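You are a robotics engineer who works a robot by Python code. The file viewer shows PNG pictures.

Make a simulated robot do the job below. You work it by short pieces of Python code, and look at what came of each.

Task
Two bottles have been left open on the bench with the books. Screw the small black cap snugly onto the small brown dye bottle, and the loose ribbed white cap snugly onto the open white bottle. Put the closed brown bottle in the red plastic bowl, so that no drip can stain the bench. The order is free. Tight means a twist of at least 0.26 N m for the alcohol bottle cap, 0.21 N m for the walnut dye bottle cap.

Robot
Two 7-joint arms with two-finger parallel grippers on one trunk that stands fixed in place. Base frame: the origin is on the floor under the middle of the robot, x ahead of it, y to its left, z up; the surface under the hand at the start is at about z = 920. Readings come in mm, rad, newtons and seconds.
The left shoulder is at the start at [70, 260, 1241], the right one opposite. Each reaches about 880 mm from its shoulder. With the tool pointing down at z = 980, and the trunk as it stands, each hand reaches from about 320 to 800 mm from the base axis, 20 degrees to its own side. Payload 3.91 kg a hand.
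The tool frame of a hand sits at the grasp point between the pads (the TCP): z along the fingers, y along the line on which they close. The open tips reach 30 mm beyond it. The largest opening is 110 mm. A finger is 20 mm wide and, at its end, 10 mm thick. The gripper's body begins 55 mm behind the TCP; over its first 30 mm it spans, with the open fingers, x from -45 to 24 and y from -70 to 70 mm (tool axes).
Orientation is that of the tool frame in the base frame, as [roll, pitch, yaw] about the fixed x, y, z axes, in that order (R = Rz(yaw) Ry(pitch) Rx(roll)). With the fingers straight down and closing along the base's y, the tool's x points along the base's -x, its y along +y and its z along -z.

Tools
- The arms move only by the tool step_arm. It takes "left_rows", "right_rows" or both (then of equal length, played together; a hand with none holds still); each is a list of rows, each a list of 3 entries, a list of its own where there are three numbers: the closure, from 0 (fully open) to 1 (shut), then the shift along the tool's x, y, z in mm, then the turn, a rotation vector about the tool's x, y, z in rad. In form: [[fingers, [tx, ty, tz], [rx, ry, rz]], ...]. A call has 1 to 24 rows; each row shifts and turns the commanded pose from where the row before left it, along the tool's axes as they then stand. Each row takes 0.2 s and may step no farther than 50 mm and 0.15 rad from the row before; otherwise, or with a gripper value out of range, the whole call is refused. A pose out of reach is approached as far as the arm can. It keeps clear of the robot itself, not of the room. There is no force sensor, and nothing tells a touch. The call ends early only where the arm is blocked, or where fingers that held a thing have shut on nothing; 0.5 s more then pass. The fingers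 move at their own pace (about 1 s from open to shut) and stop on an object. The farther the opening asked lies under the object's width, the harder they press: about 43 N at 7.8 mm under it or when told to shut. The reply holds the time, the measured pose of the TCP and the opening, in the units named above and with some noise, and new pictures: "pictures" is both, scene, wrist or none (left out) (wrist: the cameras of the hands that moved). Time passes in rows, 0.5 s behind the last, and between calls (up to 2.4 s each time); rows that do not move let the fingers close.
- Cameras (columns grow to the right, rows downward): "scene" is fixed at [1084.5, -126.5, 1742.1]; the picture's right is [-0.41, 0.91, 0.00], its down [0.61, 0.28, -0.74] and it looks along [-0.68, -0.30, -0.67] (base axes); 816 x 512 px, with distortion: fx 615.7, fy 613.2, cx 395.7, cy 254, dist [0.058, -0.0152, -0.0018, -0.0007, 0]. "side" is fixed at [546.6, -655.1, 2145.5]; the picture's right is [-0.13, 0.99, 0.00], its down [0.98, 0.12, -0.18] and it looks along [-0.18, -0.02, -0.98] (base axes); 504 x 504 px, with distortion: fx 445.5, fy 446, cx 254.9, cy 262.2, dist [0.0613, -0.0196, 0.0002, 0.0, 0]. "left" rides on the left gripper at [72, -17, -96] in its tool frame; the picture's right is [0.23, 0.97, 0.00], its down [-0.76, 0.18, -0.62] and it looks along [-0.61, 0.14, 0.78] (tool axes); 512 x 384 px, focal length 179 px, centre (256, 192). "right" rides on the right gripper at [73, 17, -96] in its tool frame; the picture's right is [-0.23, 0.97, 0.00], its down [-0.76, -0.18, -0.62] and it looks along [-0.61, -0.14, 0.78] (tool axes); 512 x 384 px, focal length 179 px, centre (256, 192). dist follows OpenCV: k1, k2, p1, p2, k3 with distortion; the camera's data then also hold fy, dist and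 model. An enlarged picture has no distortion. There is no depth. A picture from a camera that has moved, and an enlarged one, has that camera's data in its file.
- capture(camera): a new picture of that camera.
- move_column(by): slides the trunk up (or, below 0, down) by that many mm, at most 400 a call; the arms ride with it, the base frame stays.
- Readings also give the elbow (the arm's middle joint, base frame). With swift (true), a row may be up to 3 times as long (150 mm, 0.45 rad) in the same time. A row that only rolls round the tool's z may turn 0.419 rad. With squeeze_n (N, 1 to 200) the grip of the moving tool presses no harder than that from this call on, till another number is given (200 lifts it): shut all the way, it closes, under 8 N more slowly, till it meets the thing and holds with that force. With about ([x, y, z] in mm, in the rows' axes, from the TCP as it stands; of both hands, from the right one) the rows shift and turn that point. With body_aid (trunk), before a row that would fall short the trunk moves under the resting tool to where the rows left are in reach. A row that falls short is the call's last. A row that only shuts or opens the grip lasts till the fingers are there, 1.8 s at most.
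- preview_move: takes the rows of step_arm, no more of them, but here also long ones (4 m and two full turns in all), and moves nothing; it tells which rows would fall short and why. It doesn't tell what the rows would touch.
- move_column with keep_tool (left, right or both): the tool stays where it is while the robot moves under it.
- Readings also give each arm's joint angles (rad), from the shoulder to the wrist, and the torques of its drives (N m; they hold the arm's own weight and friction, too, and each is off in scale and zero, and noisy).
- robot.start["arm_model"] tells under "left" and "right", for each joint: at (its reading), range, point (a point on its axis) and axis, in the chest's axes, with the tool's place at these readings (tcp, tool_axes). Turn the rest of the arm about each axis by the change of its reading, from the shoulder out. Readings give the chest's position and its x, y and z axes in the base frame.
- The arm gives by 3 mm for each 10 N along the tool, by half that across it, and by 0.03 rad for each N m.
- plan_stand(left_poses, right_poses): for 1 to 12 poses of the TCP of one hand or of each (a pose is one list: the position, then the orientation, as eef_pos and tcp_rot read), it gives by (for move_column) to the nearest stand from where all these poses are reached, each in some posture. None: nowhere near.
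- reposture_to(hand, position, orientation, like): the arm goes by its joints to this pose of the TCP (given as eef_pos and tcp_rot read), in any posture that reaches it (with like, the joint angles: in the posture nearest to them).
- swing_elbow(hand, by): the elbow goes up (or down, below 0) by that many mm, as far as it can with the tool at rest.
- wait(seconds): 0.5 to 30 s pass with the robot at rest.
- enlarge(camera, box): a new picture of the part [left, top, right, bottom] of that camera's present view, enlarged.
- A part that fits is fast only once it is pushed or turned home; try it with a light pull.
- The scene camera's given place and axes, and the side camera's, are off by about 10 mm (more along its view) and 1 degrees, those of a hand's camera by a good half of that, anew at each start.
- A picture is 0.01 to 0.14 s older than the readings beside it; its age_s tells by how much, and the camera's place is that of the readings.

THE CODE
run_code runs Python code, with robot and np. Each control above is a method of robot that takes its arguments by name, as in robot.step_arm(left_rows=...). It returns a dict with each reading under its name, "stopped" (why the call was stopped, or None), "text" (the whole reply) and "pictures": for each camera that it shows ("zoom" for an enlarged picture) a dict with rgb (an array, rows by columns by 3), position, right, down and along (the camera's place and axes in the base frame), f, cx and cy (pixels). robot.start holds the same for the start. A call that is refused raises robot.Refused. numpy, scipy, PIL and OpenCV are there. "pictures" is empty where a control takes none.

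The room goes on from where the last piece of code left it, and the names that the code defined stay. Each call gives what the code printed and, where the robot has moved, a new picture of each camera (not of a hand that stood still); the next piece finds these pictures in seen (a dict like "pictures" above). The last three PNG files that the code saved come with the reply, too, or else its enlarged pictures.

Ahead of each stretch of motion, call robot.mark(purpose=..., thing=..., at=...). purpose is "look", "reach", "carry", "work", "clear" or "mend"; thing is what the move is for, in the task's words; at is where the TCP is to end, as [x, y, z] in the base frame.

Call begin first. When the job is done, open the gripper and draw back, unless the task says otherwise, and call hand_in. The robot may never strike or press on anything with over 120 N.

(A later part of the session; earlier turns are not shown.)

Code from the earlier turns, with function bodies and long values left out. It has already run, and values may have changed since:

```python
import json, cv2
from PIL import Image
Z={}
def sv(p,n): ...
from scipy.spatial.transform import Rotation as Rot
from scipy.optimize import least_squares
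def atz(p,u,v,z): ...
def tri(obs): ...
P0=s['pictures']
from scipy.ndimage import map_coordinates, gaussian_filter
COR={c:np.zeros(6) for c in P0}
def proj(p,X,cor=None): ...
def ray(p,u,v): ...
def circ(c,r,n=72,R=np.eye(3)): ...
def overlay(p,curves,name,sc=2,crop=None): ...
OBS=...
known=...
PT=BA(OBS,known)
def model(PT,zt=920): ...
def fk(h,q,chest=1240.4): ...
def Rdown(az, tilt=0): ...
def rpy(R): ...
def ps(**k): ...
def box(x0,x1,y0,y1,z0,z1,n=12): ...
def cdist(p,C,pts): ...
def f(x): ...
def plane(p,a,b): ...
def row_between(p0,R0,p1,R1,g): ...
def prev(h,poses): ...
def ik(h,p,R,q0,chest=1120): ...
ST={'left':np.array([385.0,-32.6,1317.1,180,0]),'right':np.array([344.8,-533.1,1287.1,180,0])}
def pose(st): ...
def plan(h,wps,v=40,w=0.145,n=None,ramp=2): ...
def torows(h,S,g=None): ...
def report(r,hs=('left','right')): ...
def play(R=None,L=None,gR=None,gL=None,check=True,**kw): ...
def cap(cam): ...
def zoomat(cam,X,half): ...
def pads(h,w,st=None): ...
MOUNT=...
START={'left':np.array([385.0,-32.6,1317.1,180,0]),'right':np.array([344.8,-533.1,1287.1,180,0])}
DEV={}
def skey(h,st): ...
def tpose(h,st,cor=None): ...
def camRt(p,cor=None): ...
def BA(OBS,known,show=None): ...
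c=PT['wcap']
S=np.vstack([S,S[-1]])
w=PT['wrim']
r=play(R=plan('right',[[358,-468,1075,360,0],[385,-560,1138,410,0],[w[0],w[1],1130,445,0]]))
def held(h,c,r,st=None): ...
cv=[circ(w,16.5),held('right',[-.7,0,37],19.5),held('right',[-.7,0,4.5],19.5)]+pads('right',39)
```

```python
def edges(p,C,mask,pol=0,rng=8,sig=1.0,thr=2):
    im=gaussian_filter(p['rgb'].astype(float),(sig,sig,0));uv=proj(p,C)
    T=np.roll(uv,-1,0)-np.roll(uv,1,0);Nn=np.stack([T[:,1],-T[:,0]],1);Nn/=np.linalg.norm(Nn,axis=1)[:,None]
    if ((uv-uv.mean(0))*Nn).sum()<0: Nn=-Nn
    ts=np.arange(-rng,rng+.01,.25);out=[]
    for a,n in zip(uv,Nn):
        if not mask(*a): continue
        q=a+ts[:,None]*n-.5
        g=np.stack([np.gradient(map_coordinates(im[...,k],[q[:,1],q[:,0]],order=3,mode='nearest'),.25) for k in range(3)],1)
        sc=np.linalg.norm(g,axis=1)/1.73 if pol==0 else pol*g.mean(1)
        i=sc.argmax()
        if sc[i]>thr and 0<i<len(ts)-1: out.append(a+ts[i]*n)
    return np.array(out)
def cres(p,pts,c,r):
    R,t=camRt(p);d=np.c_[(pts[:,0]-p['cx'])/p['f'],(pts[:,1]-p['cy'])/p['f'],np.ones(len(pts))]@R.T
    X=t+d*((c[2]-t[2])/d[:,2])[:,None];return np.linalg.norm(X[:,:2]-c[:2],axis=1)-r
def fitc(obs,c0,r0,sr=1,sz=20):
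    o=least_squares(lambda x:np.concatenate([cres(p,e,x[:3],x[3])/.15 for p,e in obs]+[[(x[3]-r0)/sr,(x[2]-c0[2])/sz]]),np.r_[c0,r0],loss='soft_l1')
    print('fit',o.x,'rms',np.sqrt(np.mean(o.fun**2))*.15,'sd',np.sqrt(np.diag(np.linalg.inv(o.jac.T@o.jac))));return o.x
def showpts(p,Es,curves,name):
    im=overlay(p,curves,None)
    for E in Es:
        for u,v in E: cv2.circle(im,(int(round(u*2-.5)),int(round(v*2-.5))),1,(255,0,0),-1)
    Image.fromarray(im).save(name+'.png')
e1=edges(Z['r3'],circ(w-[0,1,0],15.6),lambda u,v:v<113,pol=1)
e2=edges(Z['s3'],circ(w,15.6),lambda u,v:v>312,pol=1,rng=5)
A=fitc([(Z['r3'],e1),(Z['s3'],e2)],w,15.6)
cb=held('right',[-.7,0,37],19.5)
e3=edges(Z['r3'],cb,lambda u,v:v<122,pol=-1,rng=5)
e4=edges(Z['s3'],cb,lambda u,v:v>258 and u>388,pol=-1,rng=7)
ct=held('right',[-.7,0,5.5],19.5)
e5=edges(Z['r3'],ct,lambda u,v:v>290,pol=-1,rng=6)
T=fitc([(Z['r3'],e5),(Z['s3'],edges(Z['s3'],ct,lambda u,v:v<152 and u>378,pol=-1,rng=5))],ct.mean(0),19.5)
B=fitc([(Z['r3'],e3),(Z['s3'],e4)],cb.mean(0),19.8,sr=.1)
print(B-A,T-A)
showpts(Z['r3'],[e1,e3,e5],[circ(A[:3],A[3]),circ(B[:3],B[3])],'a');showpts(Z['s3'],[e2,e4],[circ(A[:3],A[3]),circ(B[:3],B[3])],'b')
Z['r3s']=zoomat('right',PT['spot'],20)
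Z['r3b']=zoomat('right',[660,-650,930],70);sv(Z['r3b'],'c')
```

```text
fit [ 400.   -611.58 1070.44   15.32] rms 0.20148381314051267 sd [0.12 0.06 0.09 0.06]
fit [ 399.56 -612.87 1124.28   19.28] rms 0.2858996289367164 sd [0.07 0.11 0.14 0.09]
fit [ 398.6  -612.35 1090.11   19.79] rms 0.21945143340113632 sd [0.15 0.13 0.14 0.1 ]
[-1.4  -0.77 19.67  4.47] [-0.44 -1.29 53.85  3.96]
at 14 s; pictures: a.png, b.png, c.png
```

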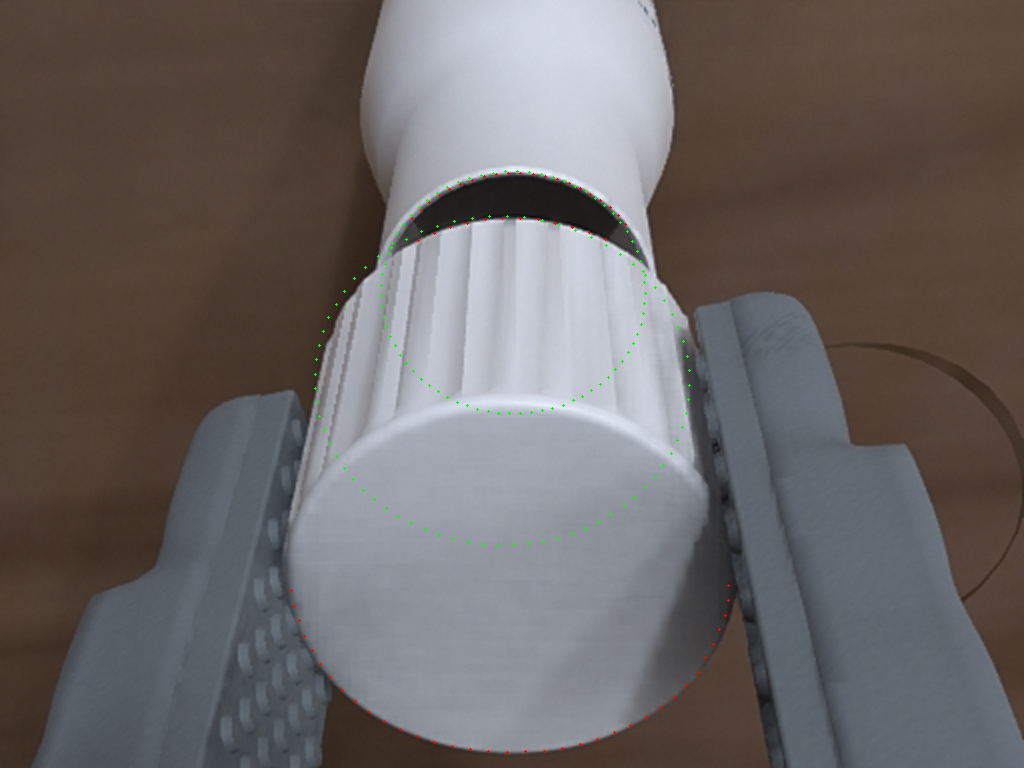

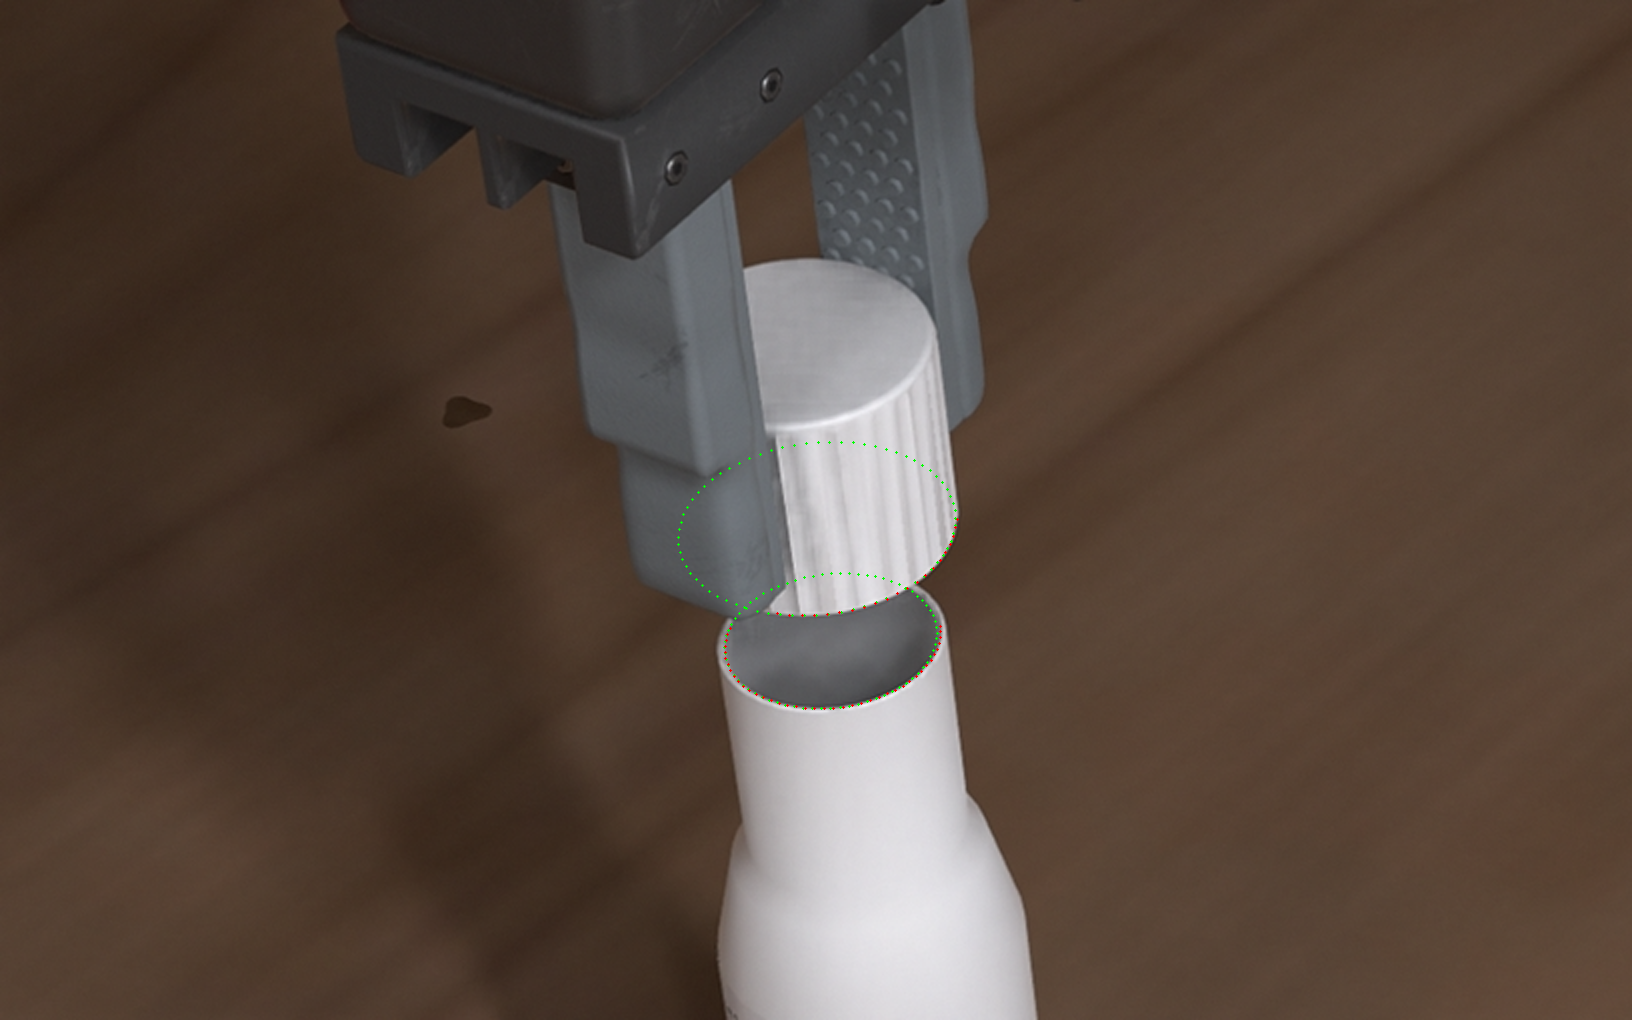

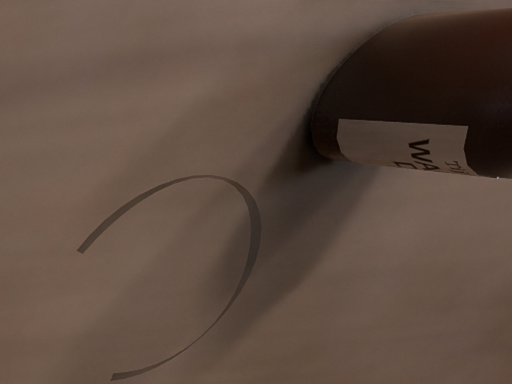

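```python
def jac(h,q):
    q=np.array(q);p,R,_=fk(h,q);J=np.zeros((6,7))
    for i in range(7):
        d=np.zeros(7);d[i]=1e-5;p1,R1,_=fk(h,q+d);J[:3,i]=(p1-p)/1e-5/1000;J[3:,i]=Rot.from_matrix(R1@R.T).as_rotvec()/1e-5
    return J
def dforce(h,a,b):
    J=jac(h,b[h+'_joint angles']);d=np.array(b[h+'_joint torques'])-a[h+'_joint torques']
    return np.linalg.lstsq(J[:3].T,d,rcond=None)[0]
rfree=r
r=play(R=plan('right',[[400.5,-610.4,1096,445,0]],v=10))
print('force',dforce('right',rfree,r))
a=zoomat('right',[w[0],w[1],1060],40);b=zoomat('scene',[w[0],w[1],1010],85)
cv=[circ([w[0],w[1],921],23),held('right',[-.7,0,37],19.5),held('right',[-.7,0,4.5],19.5)]
overlay(a,cv,'a');overlay(b,cv,'b',sc=1);
```

```text
rows 6 t 15.5 stopped None chest 1131.5
right cmd [ 400.5 -610.4 1096.   445.     0. ] dpos [-0.1 -1.5  0. ] drot [ 0.02  0.21 -0.03] w 38.4
   q [-0.225, 2.419, -0.159, 1.602, -1.049, 0.805, -2.765] tau [11.86, 16.02, 3.59, -4.05, 0.21, 0.2, -0.23] elbow [162.9, -515.0, 1398.9]
force [-0.12  2.38  0.71]
at 16 s; pictures: scene, right, side, a.png, b.png
```

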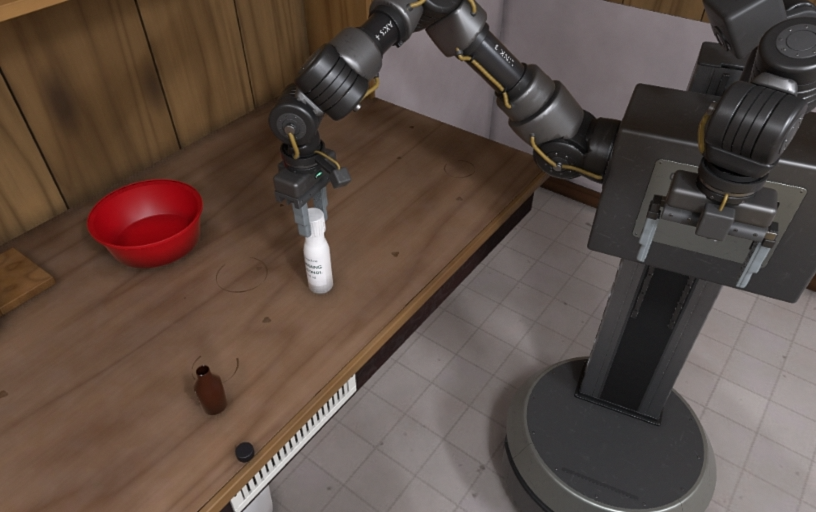

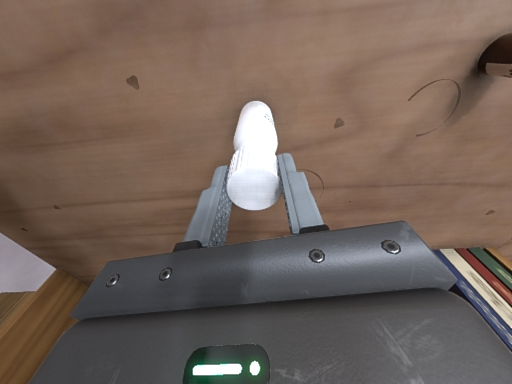

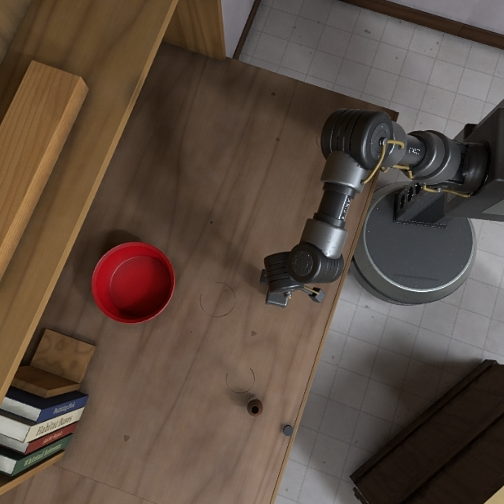

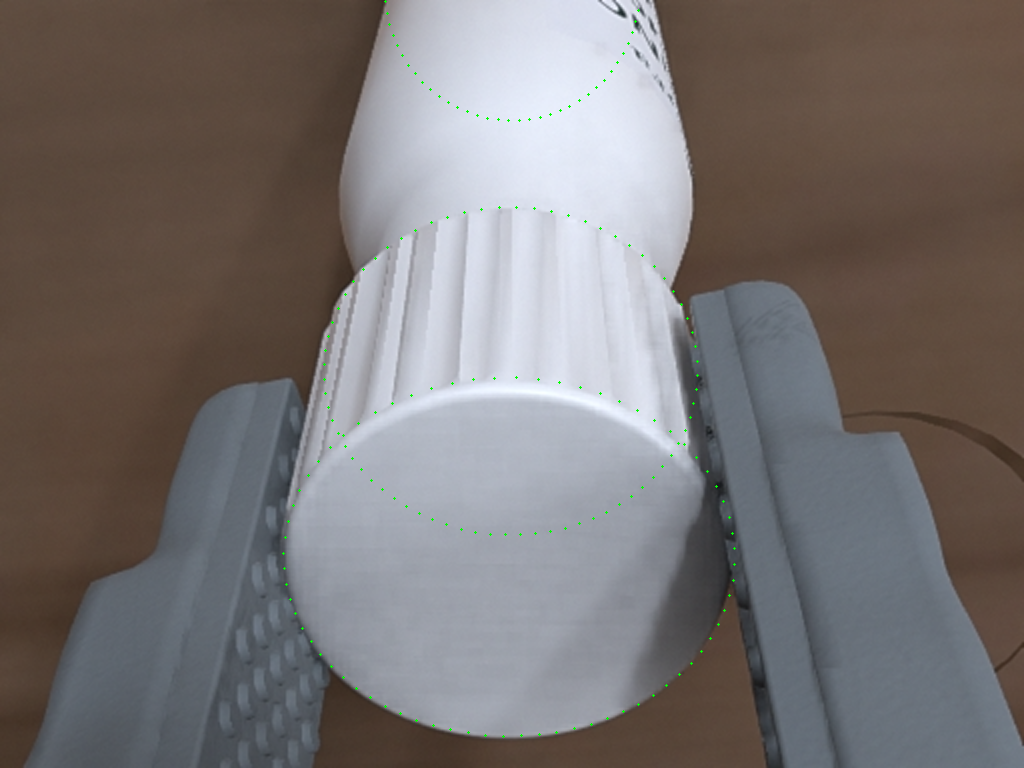

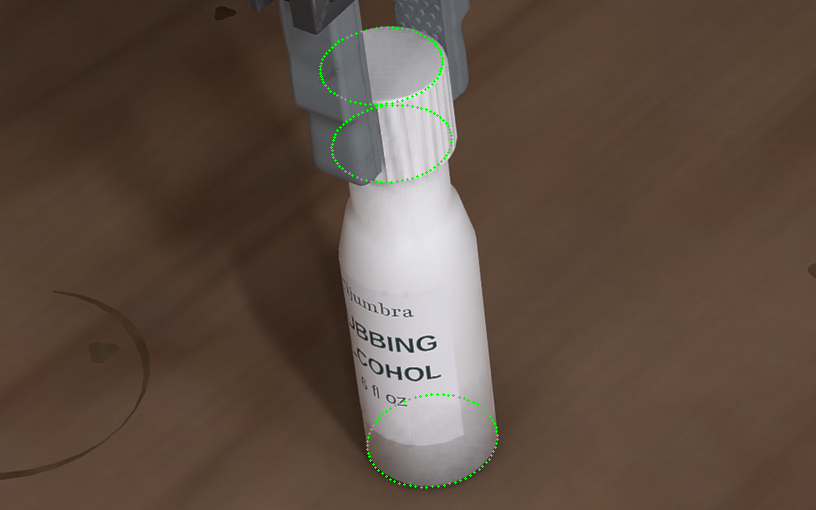

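```python
rfree=r
def dforce(h,a,b):
    J=jac(h,b[h+'_joint angles']);d=np.array(b[h+'_joint torques'])-a[h+'_joint torques']
    return np.linalg.lstsq(J[:3].T,d,rcond=None)[0]
r=play(R=plan('right',[[400.5,-610.5,1080,445,0]],v=7))
print('force',dforce('right',rfree,r))
def lookw():
    a=zoomat('right',[w[0],w[1],1050],40);b=zoomat('scene',[w[0],w[1],1010],85)
    cv=[circ([w[0],w[1],921],23),held('right',[-.7,0,37],19.5),held('right',[-.7,0,4.5],19.5)]
    overlay(a,cv,'a');overlay(b,cv,'b');return a,b
W1=lookw()
```

```text
rows 5 t 16.8 stopped None chest 1131.6
right cmd [ 400.5 -610.5 1080.   445.     0. ] dpos [0.7 0.4 1.5] drot [ 0.13  0.2  -0.03] w 38.4
   q [-0.234, 2.395, -0.155, 1.627, -1.033, 0.77, -2.742] tau [10.72, 16.88, 2.79, -3.82, 0.28, 0.18, -0.32] elbow [163.3, -519.8, 1386.8]
force [-0.99 -0.52 -0.47]
at 17 s; pictures: scene, right, side, a.png, b.png
```

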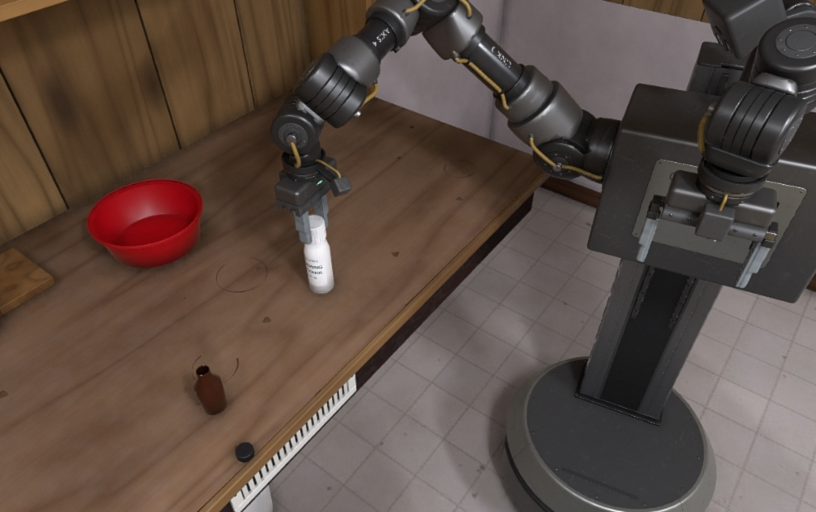

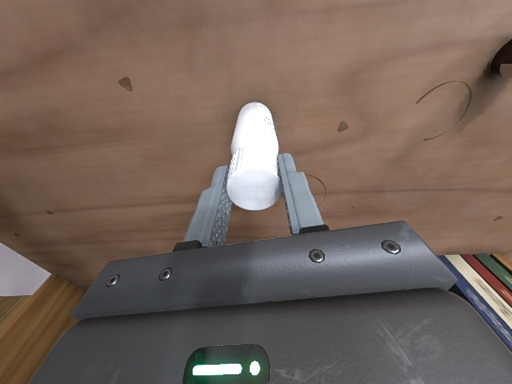

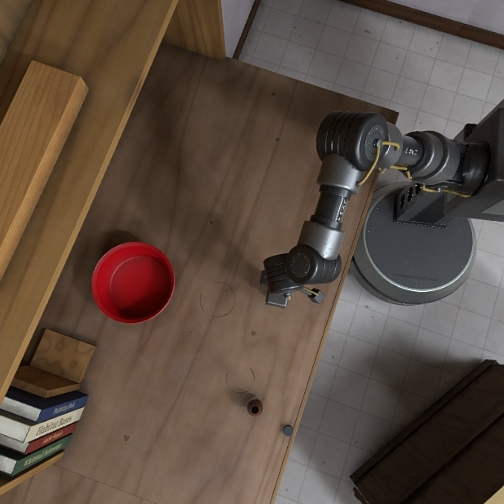

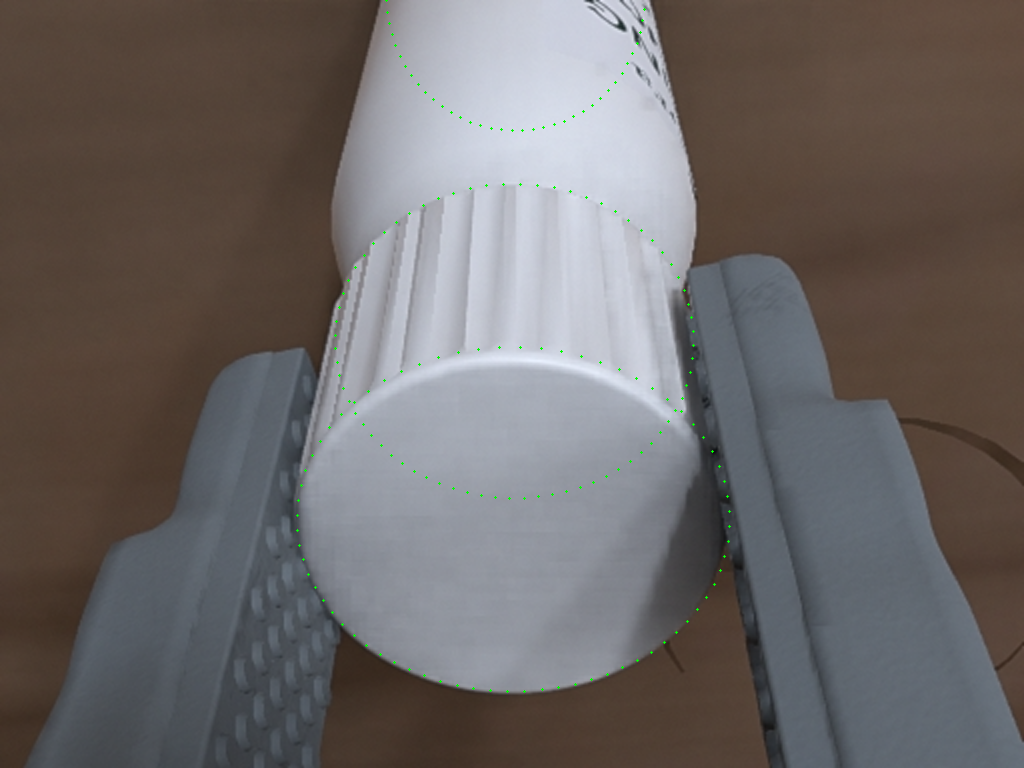

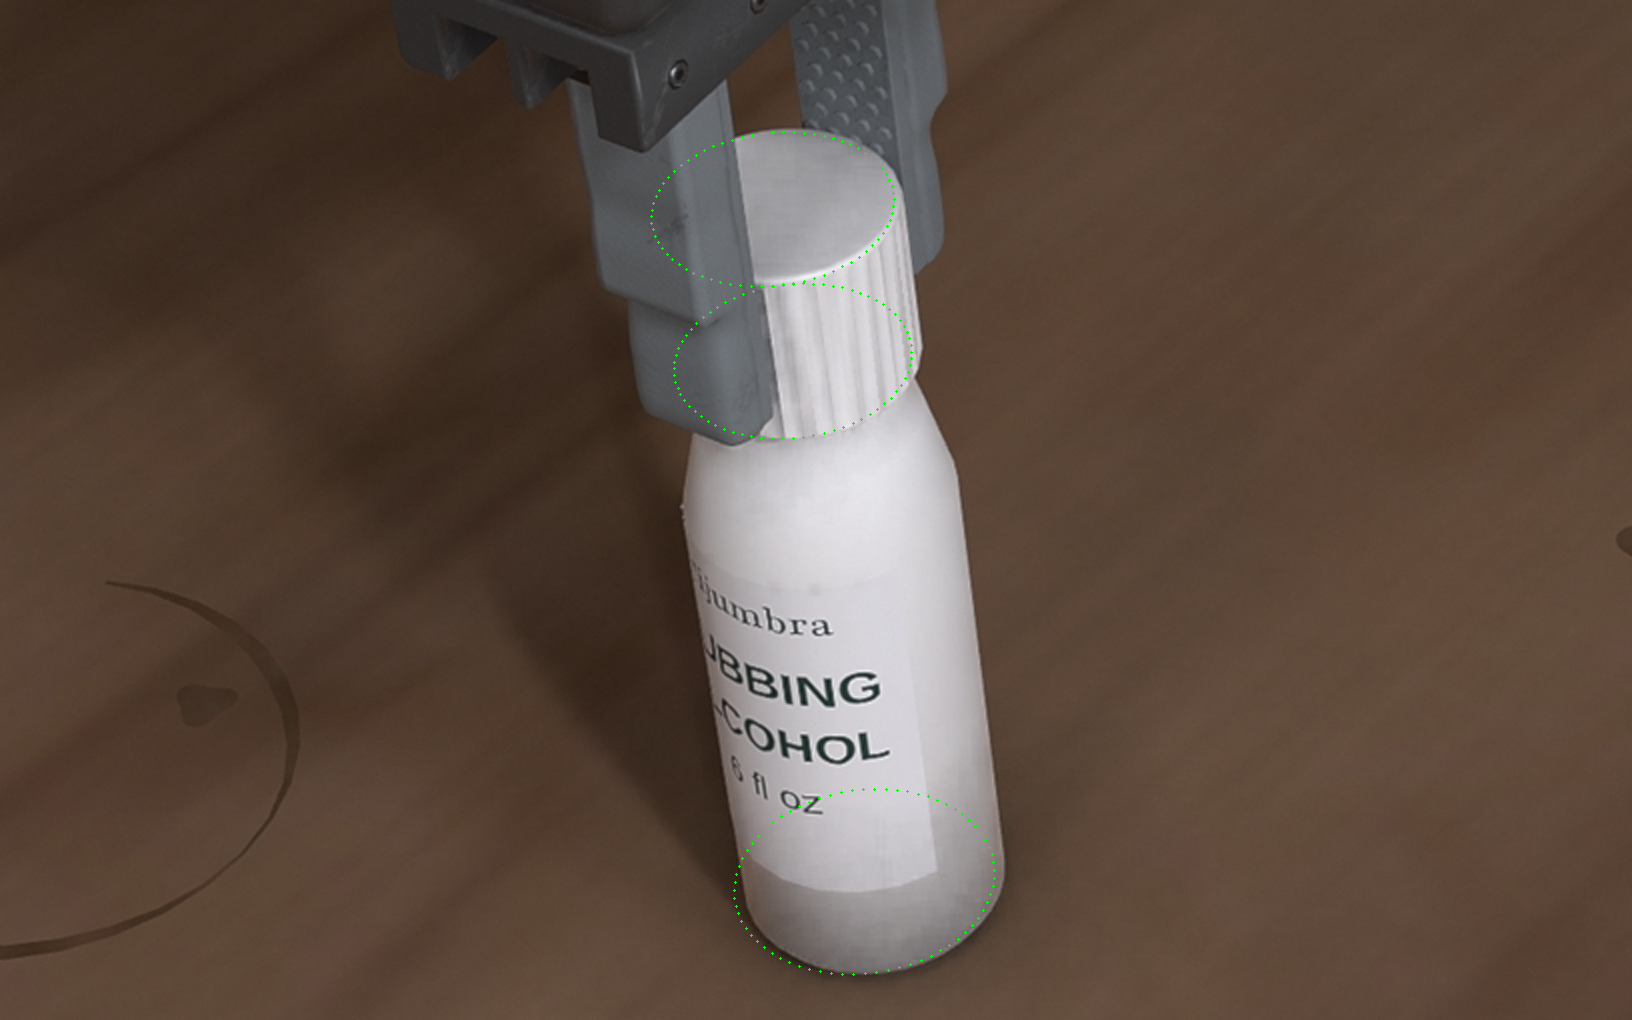

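```python
robot.mark(purpose='work',thing='screw the ribbed white cap onto the white bottle',at=[400.5,-610.5,1076])
def roll(h,steps,dz=()):
    S=[];st=ST[h].copy()
    for i,a in enumerate(steps):
        st=st.copy();st[3]-=a
        if i<len(dz): st[2]+=dz[i]
        S.append(st)
    return np.array(S)
r=play(R=roll('right',[3,8,16,20,20,20,20,20,20,16,8],dz=[-2.5,-1.5]))
print('force',dforce('right',rfree,r))
W2=lookw()
```

```text
rows 11 t 19.3 stopped None chest 1131.2
right cmd [ 400.5 -610.5 1076.   274.     0. ] dpos [1.2 0.4 2.1] drot [ 0.   -0.03  0.23] w 38.4
   q [-0.239, 2.292, 0.003, 1.595, -1.244, 0.689, 0.159] tau [8.88, 15.58, 3.64, -2.96, 0.3, 0.0, -0.26] elbow [157.7, -544.9, 1366.6]
force [ 1.96  1.62 -5.38]
at 19 s; pictures: scene, right, side, a.png, b.png
```

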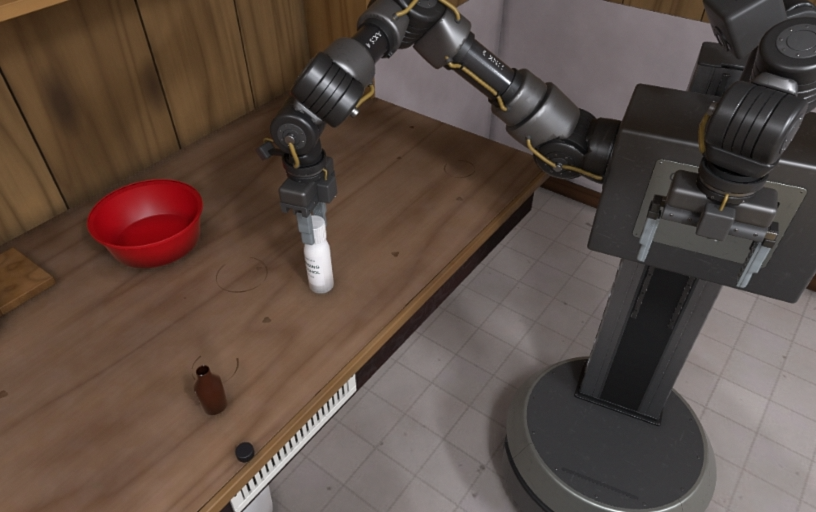

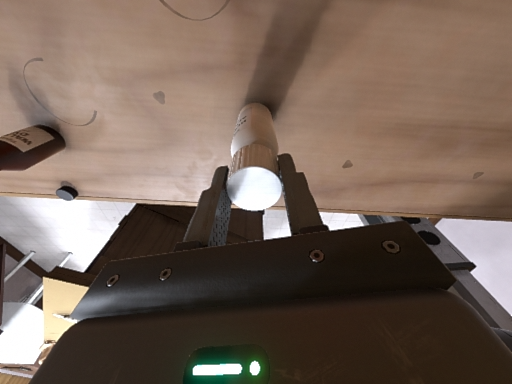

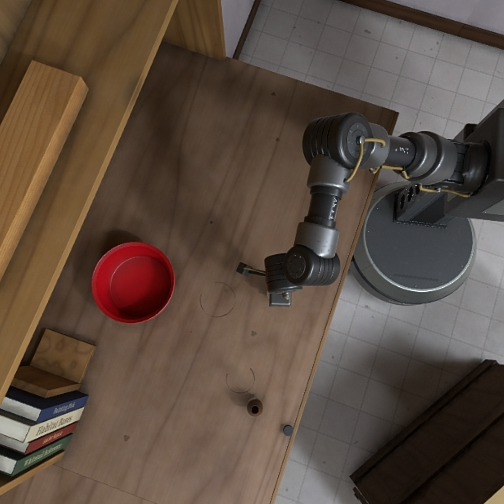

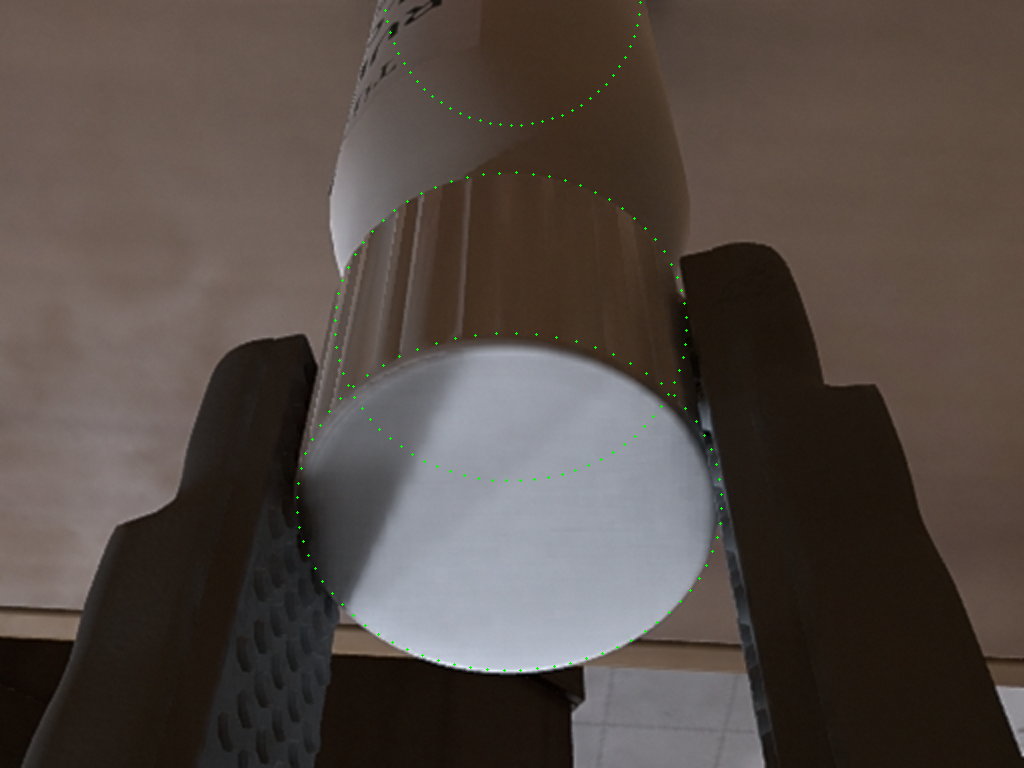

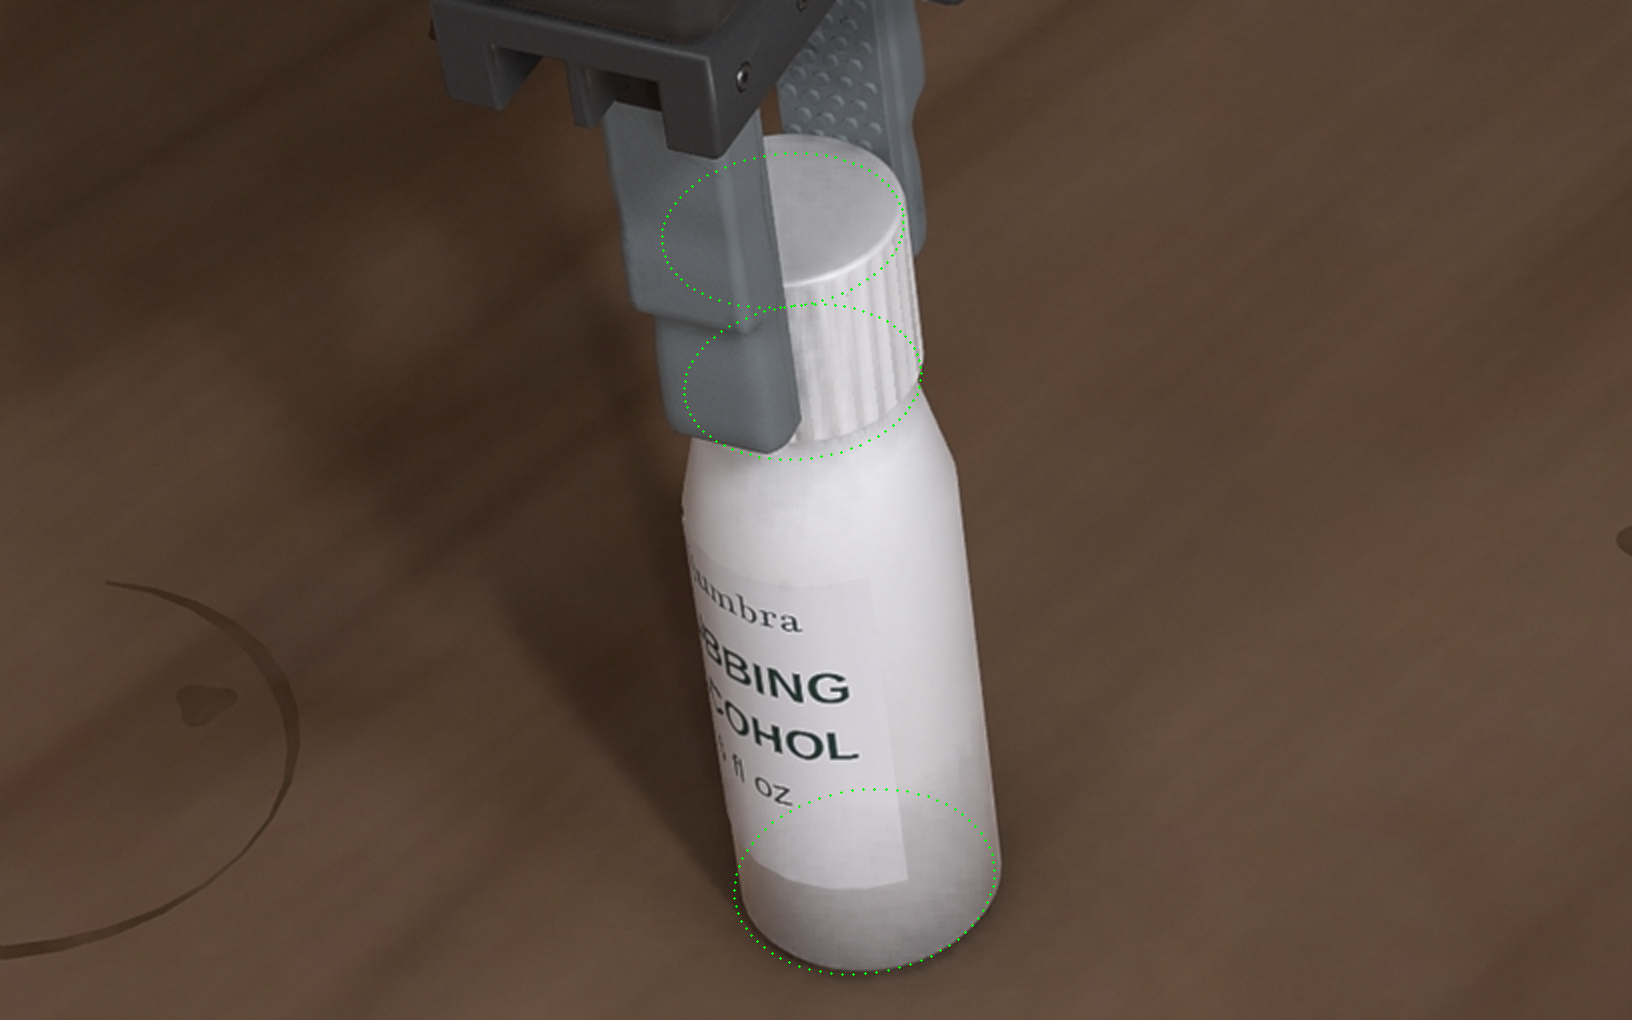

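```python
Z['r4c']=zoomat('right',PT['bcap'],20)
r=play(R=roll('right',[8,16,20,20,20,20,20,16,8,4],dz=[-2.5]))
print('force',dforce('right',rfree,r))
W3=lookw();sv(Z['r4c'],'c')
```

```text
rows 10 t 21.7 stopped None chest 1130.4
right cmd [ 400.5 -610.5 1073.5  122.     0. ] dpos [-1.   1.   3.9] drot [-0.18 -0.15  0.15] w 38.4
   q [-0.237, 2.278, 0.023, 1.599, -1.262, 0.672, 2.813] tau [8.49, 13.35, 2.5, -2.07, 0.3, 0.18, -0.12] elbow [158.7, -546.9, 1361.7]
force [ 0.79  1.81 -9.2 ]
at 22 s; pictures: scene, right, side, a.png, b.png, c.png
```

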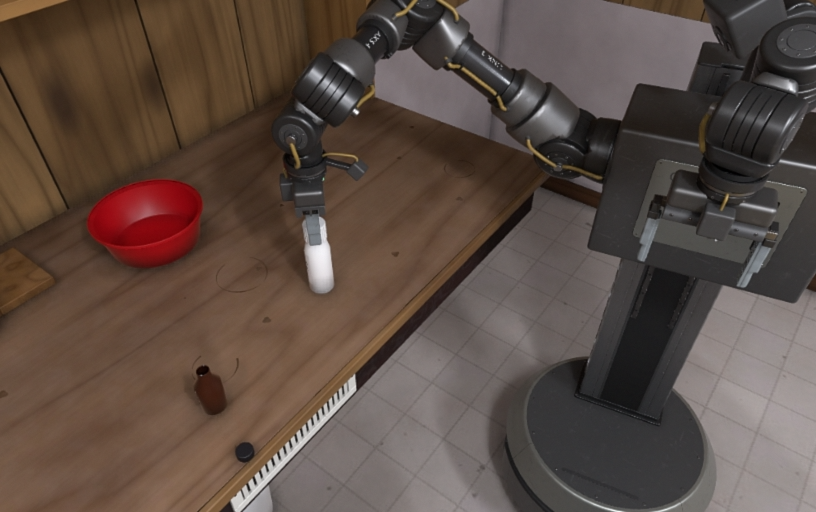

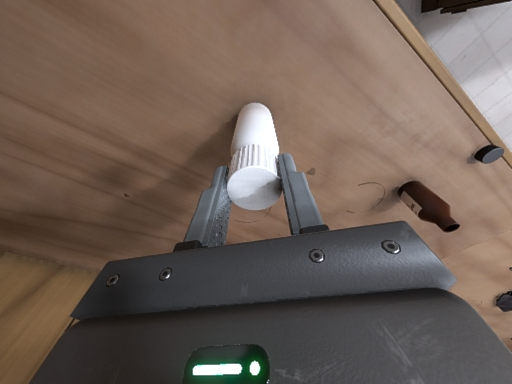

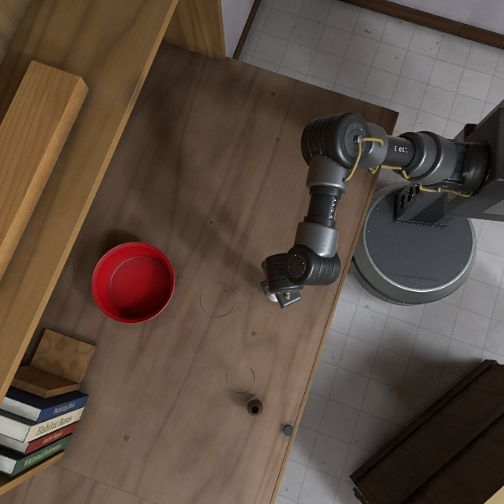

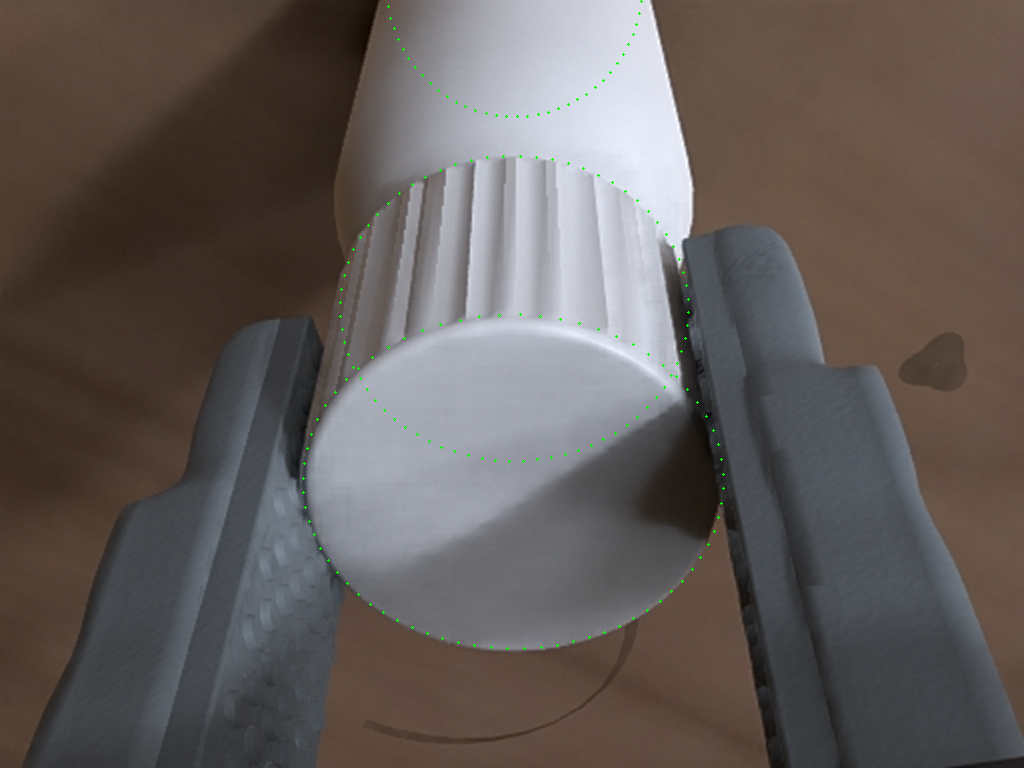

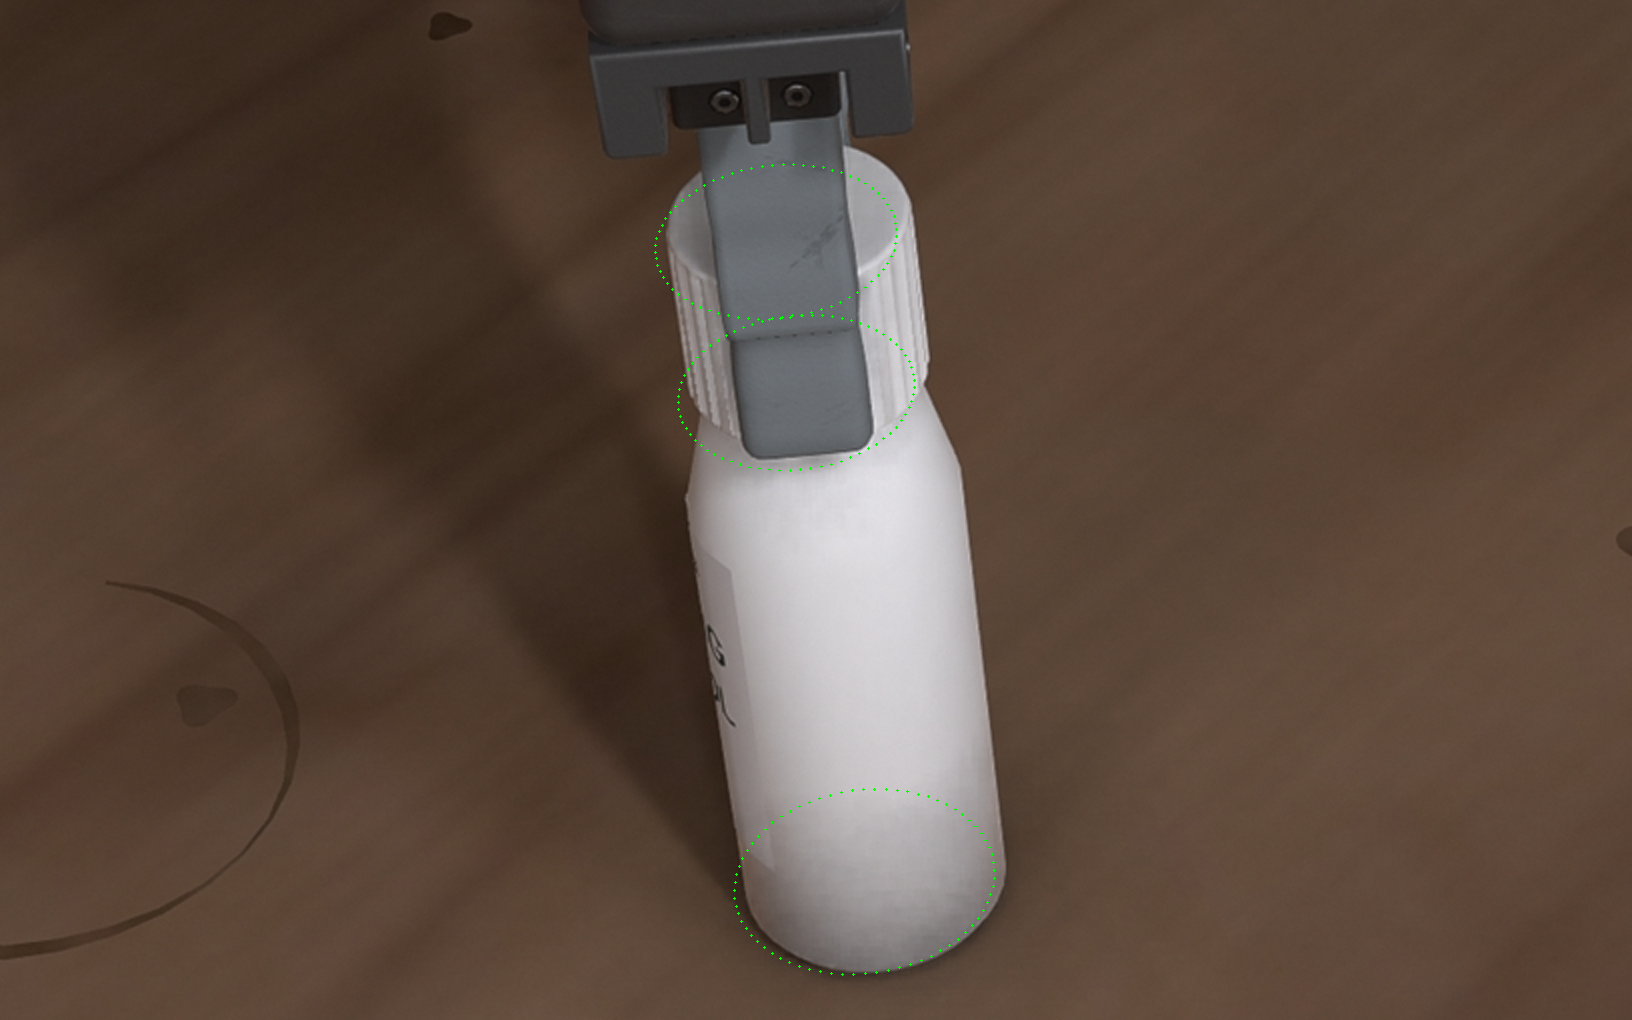

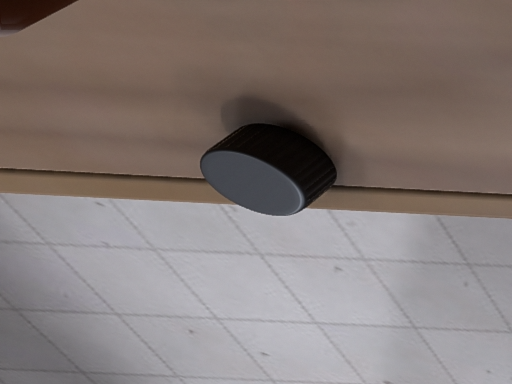

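```python
Z['r5c']=zoomat('right',PT['bcap'],20);Z['r5b']=zoomat('right',PT['brim']-[0,0,40],20)
robot.mark(purpose='carry',thing='white bottle to the left hand, to be held for tightening',at=[480,-360,1110])
r=play(R=plan('right',[[400.5,-610.5,1094,122,0]],v=12))
print('force',dforce('right',rfree,r))
W4=lookw();sv(Z['r5b'],'c')
```

```text
rows 4 t 23.1 stopped None chest 1131.7
right cmd [ 400.5 -610.5 1094.   122.     0. ] dpos [ 0.6 -0.7  1.3] drot [ 0.05 -0.08 -0.02] w 38.4
   q [-0.232, 2.307, 0.021, 1.567, -1.285, 0.712, 2.786] tau [12.59, 17.12, 4.33, -3.59, 0.26, 0.2, -0.31] elbow [156.2, -540.3, 1372.4]
force [-0.64  2.13  2.43]
at 23 s; pictures: scene, right, side, a.png, b.png, c.png
```

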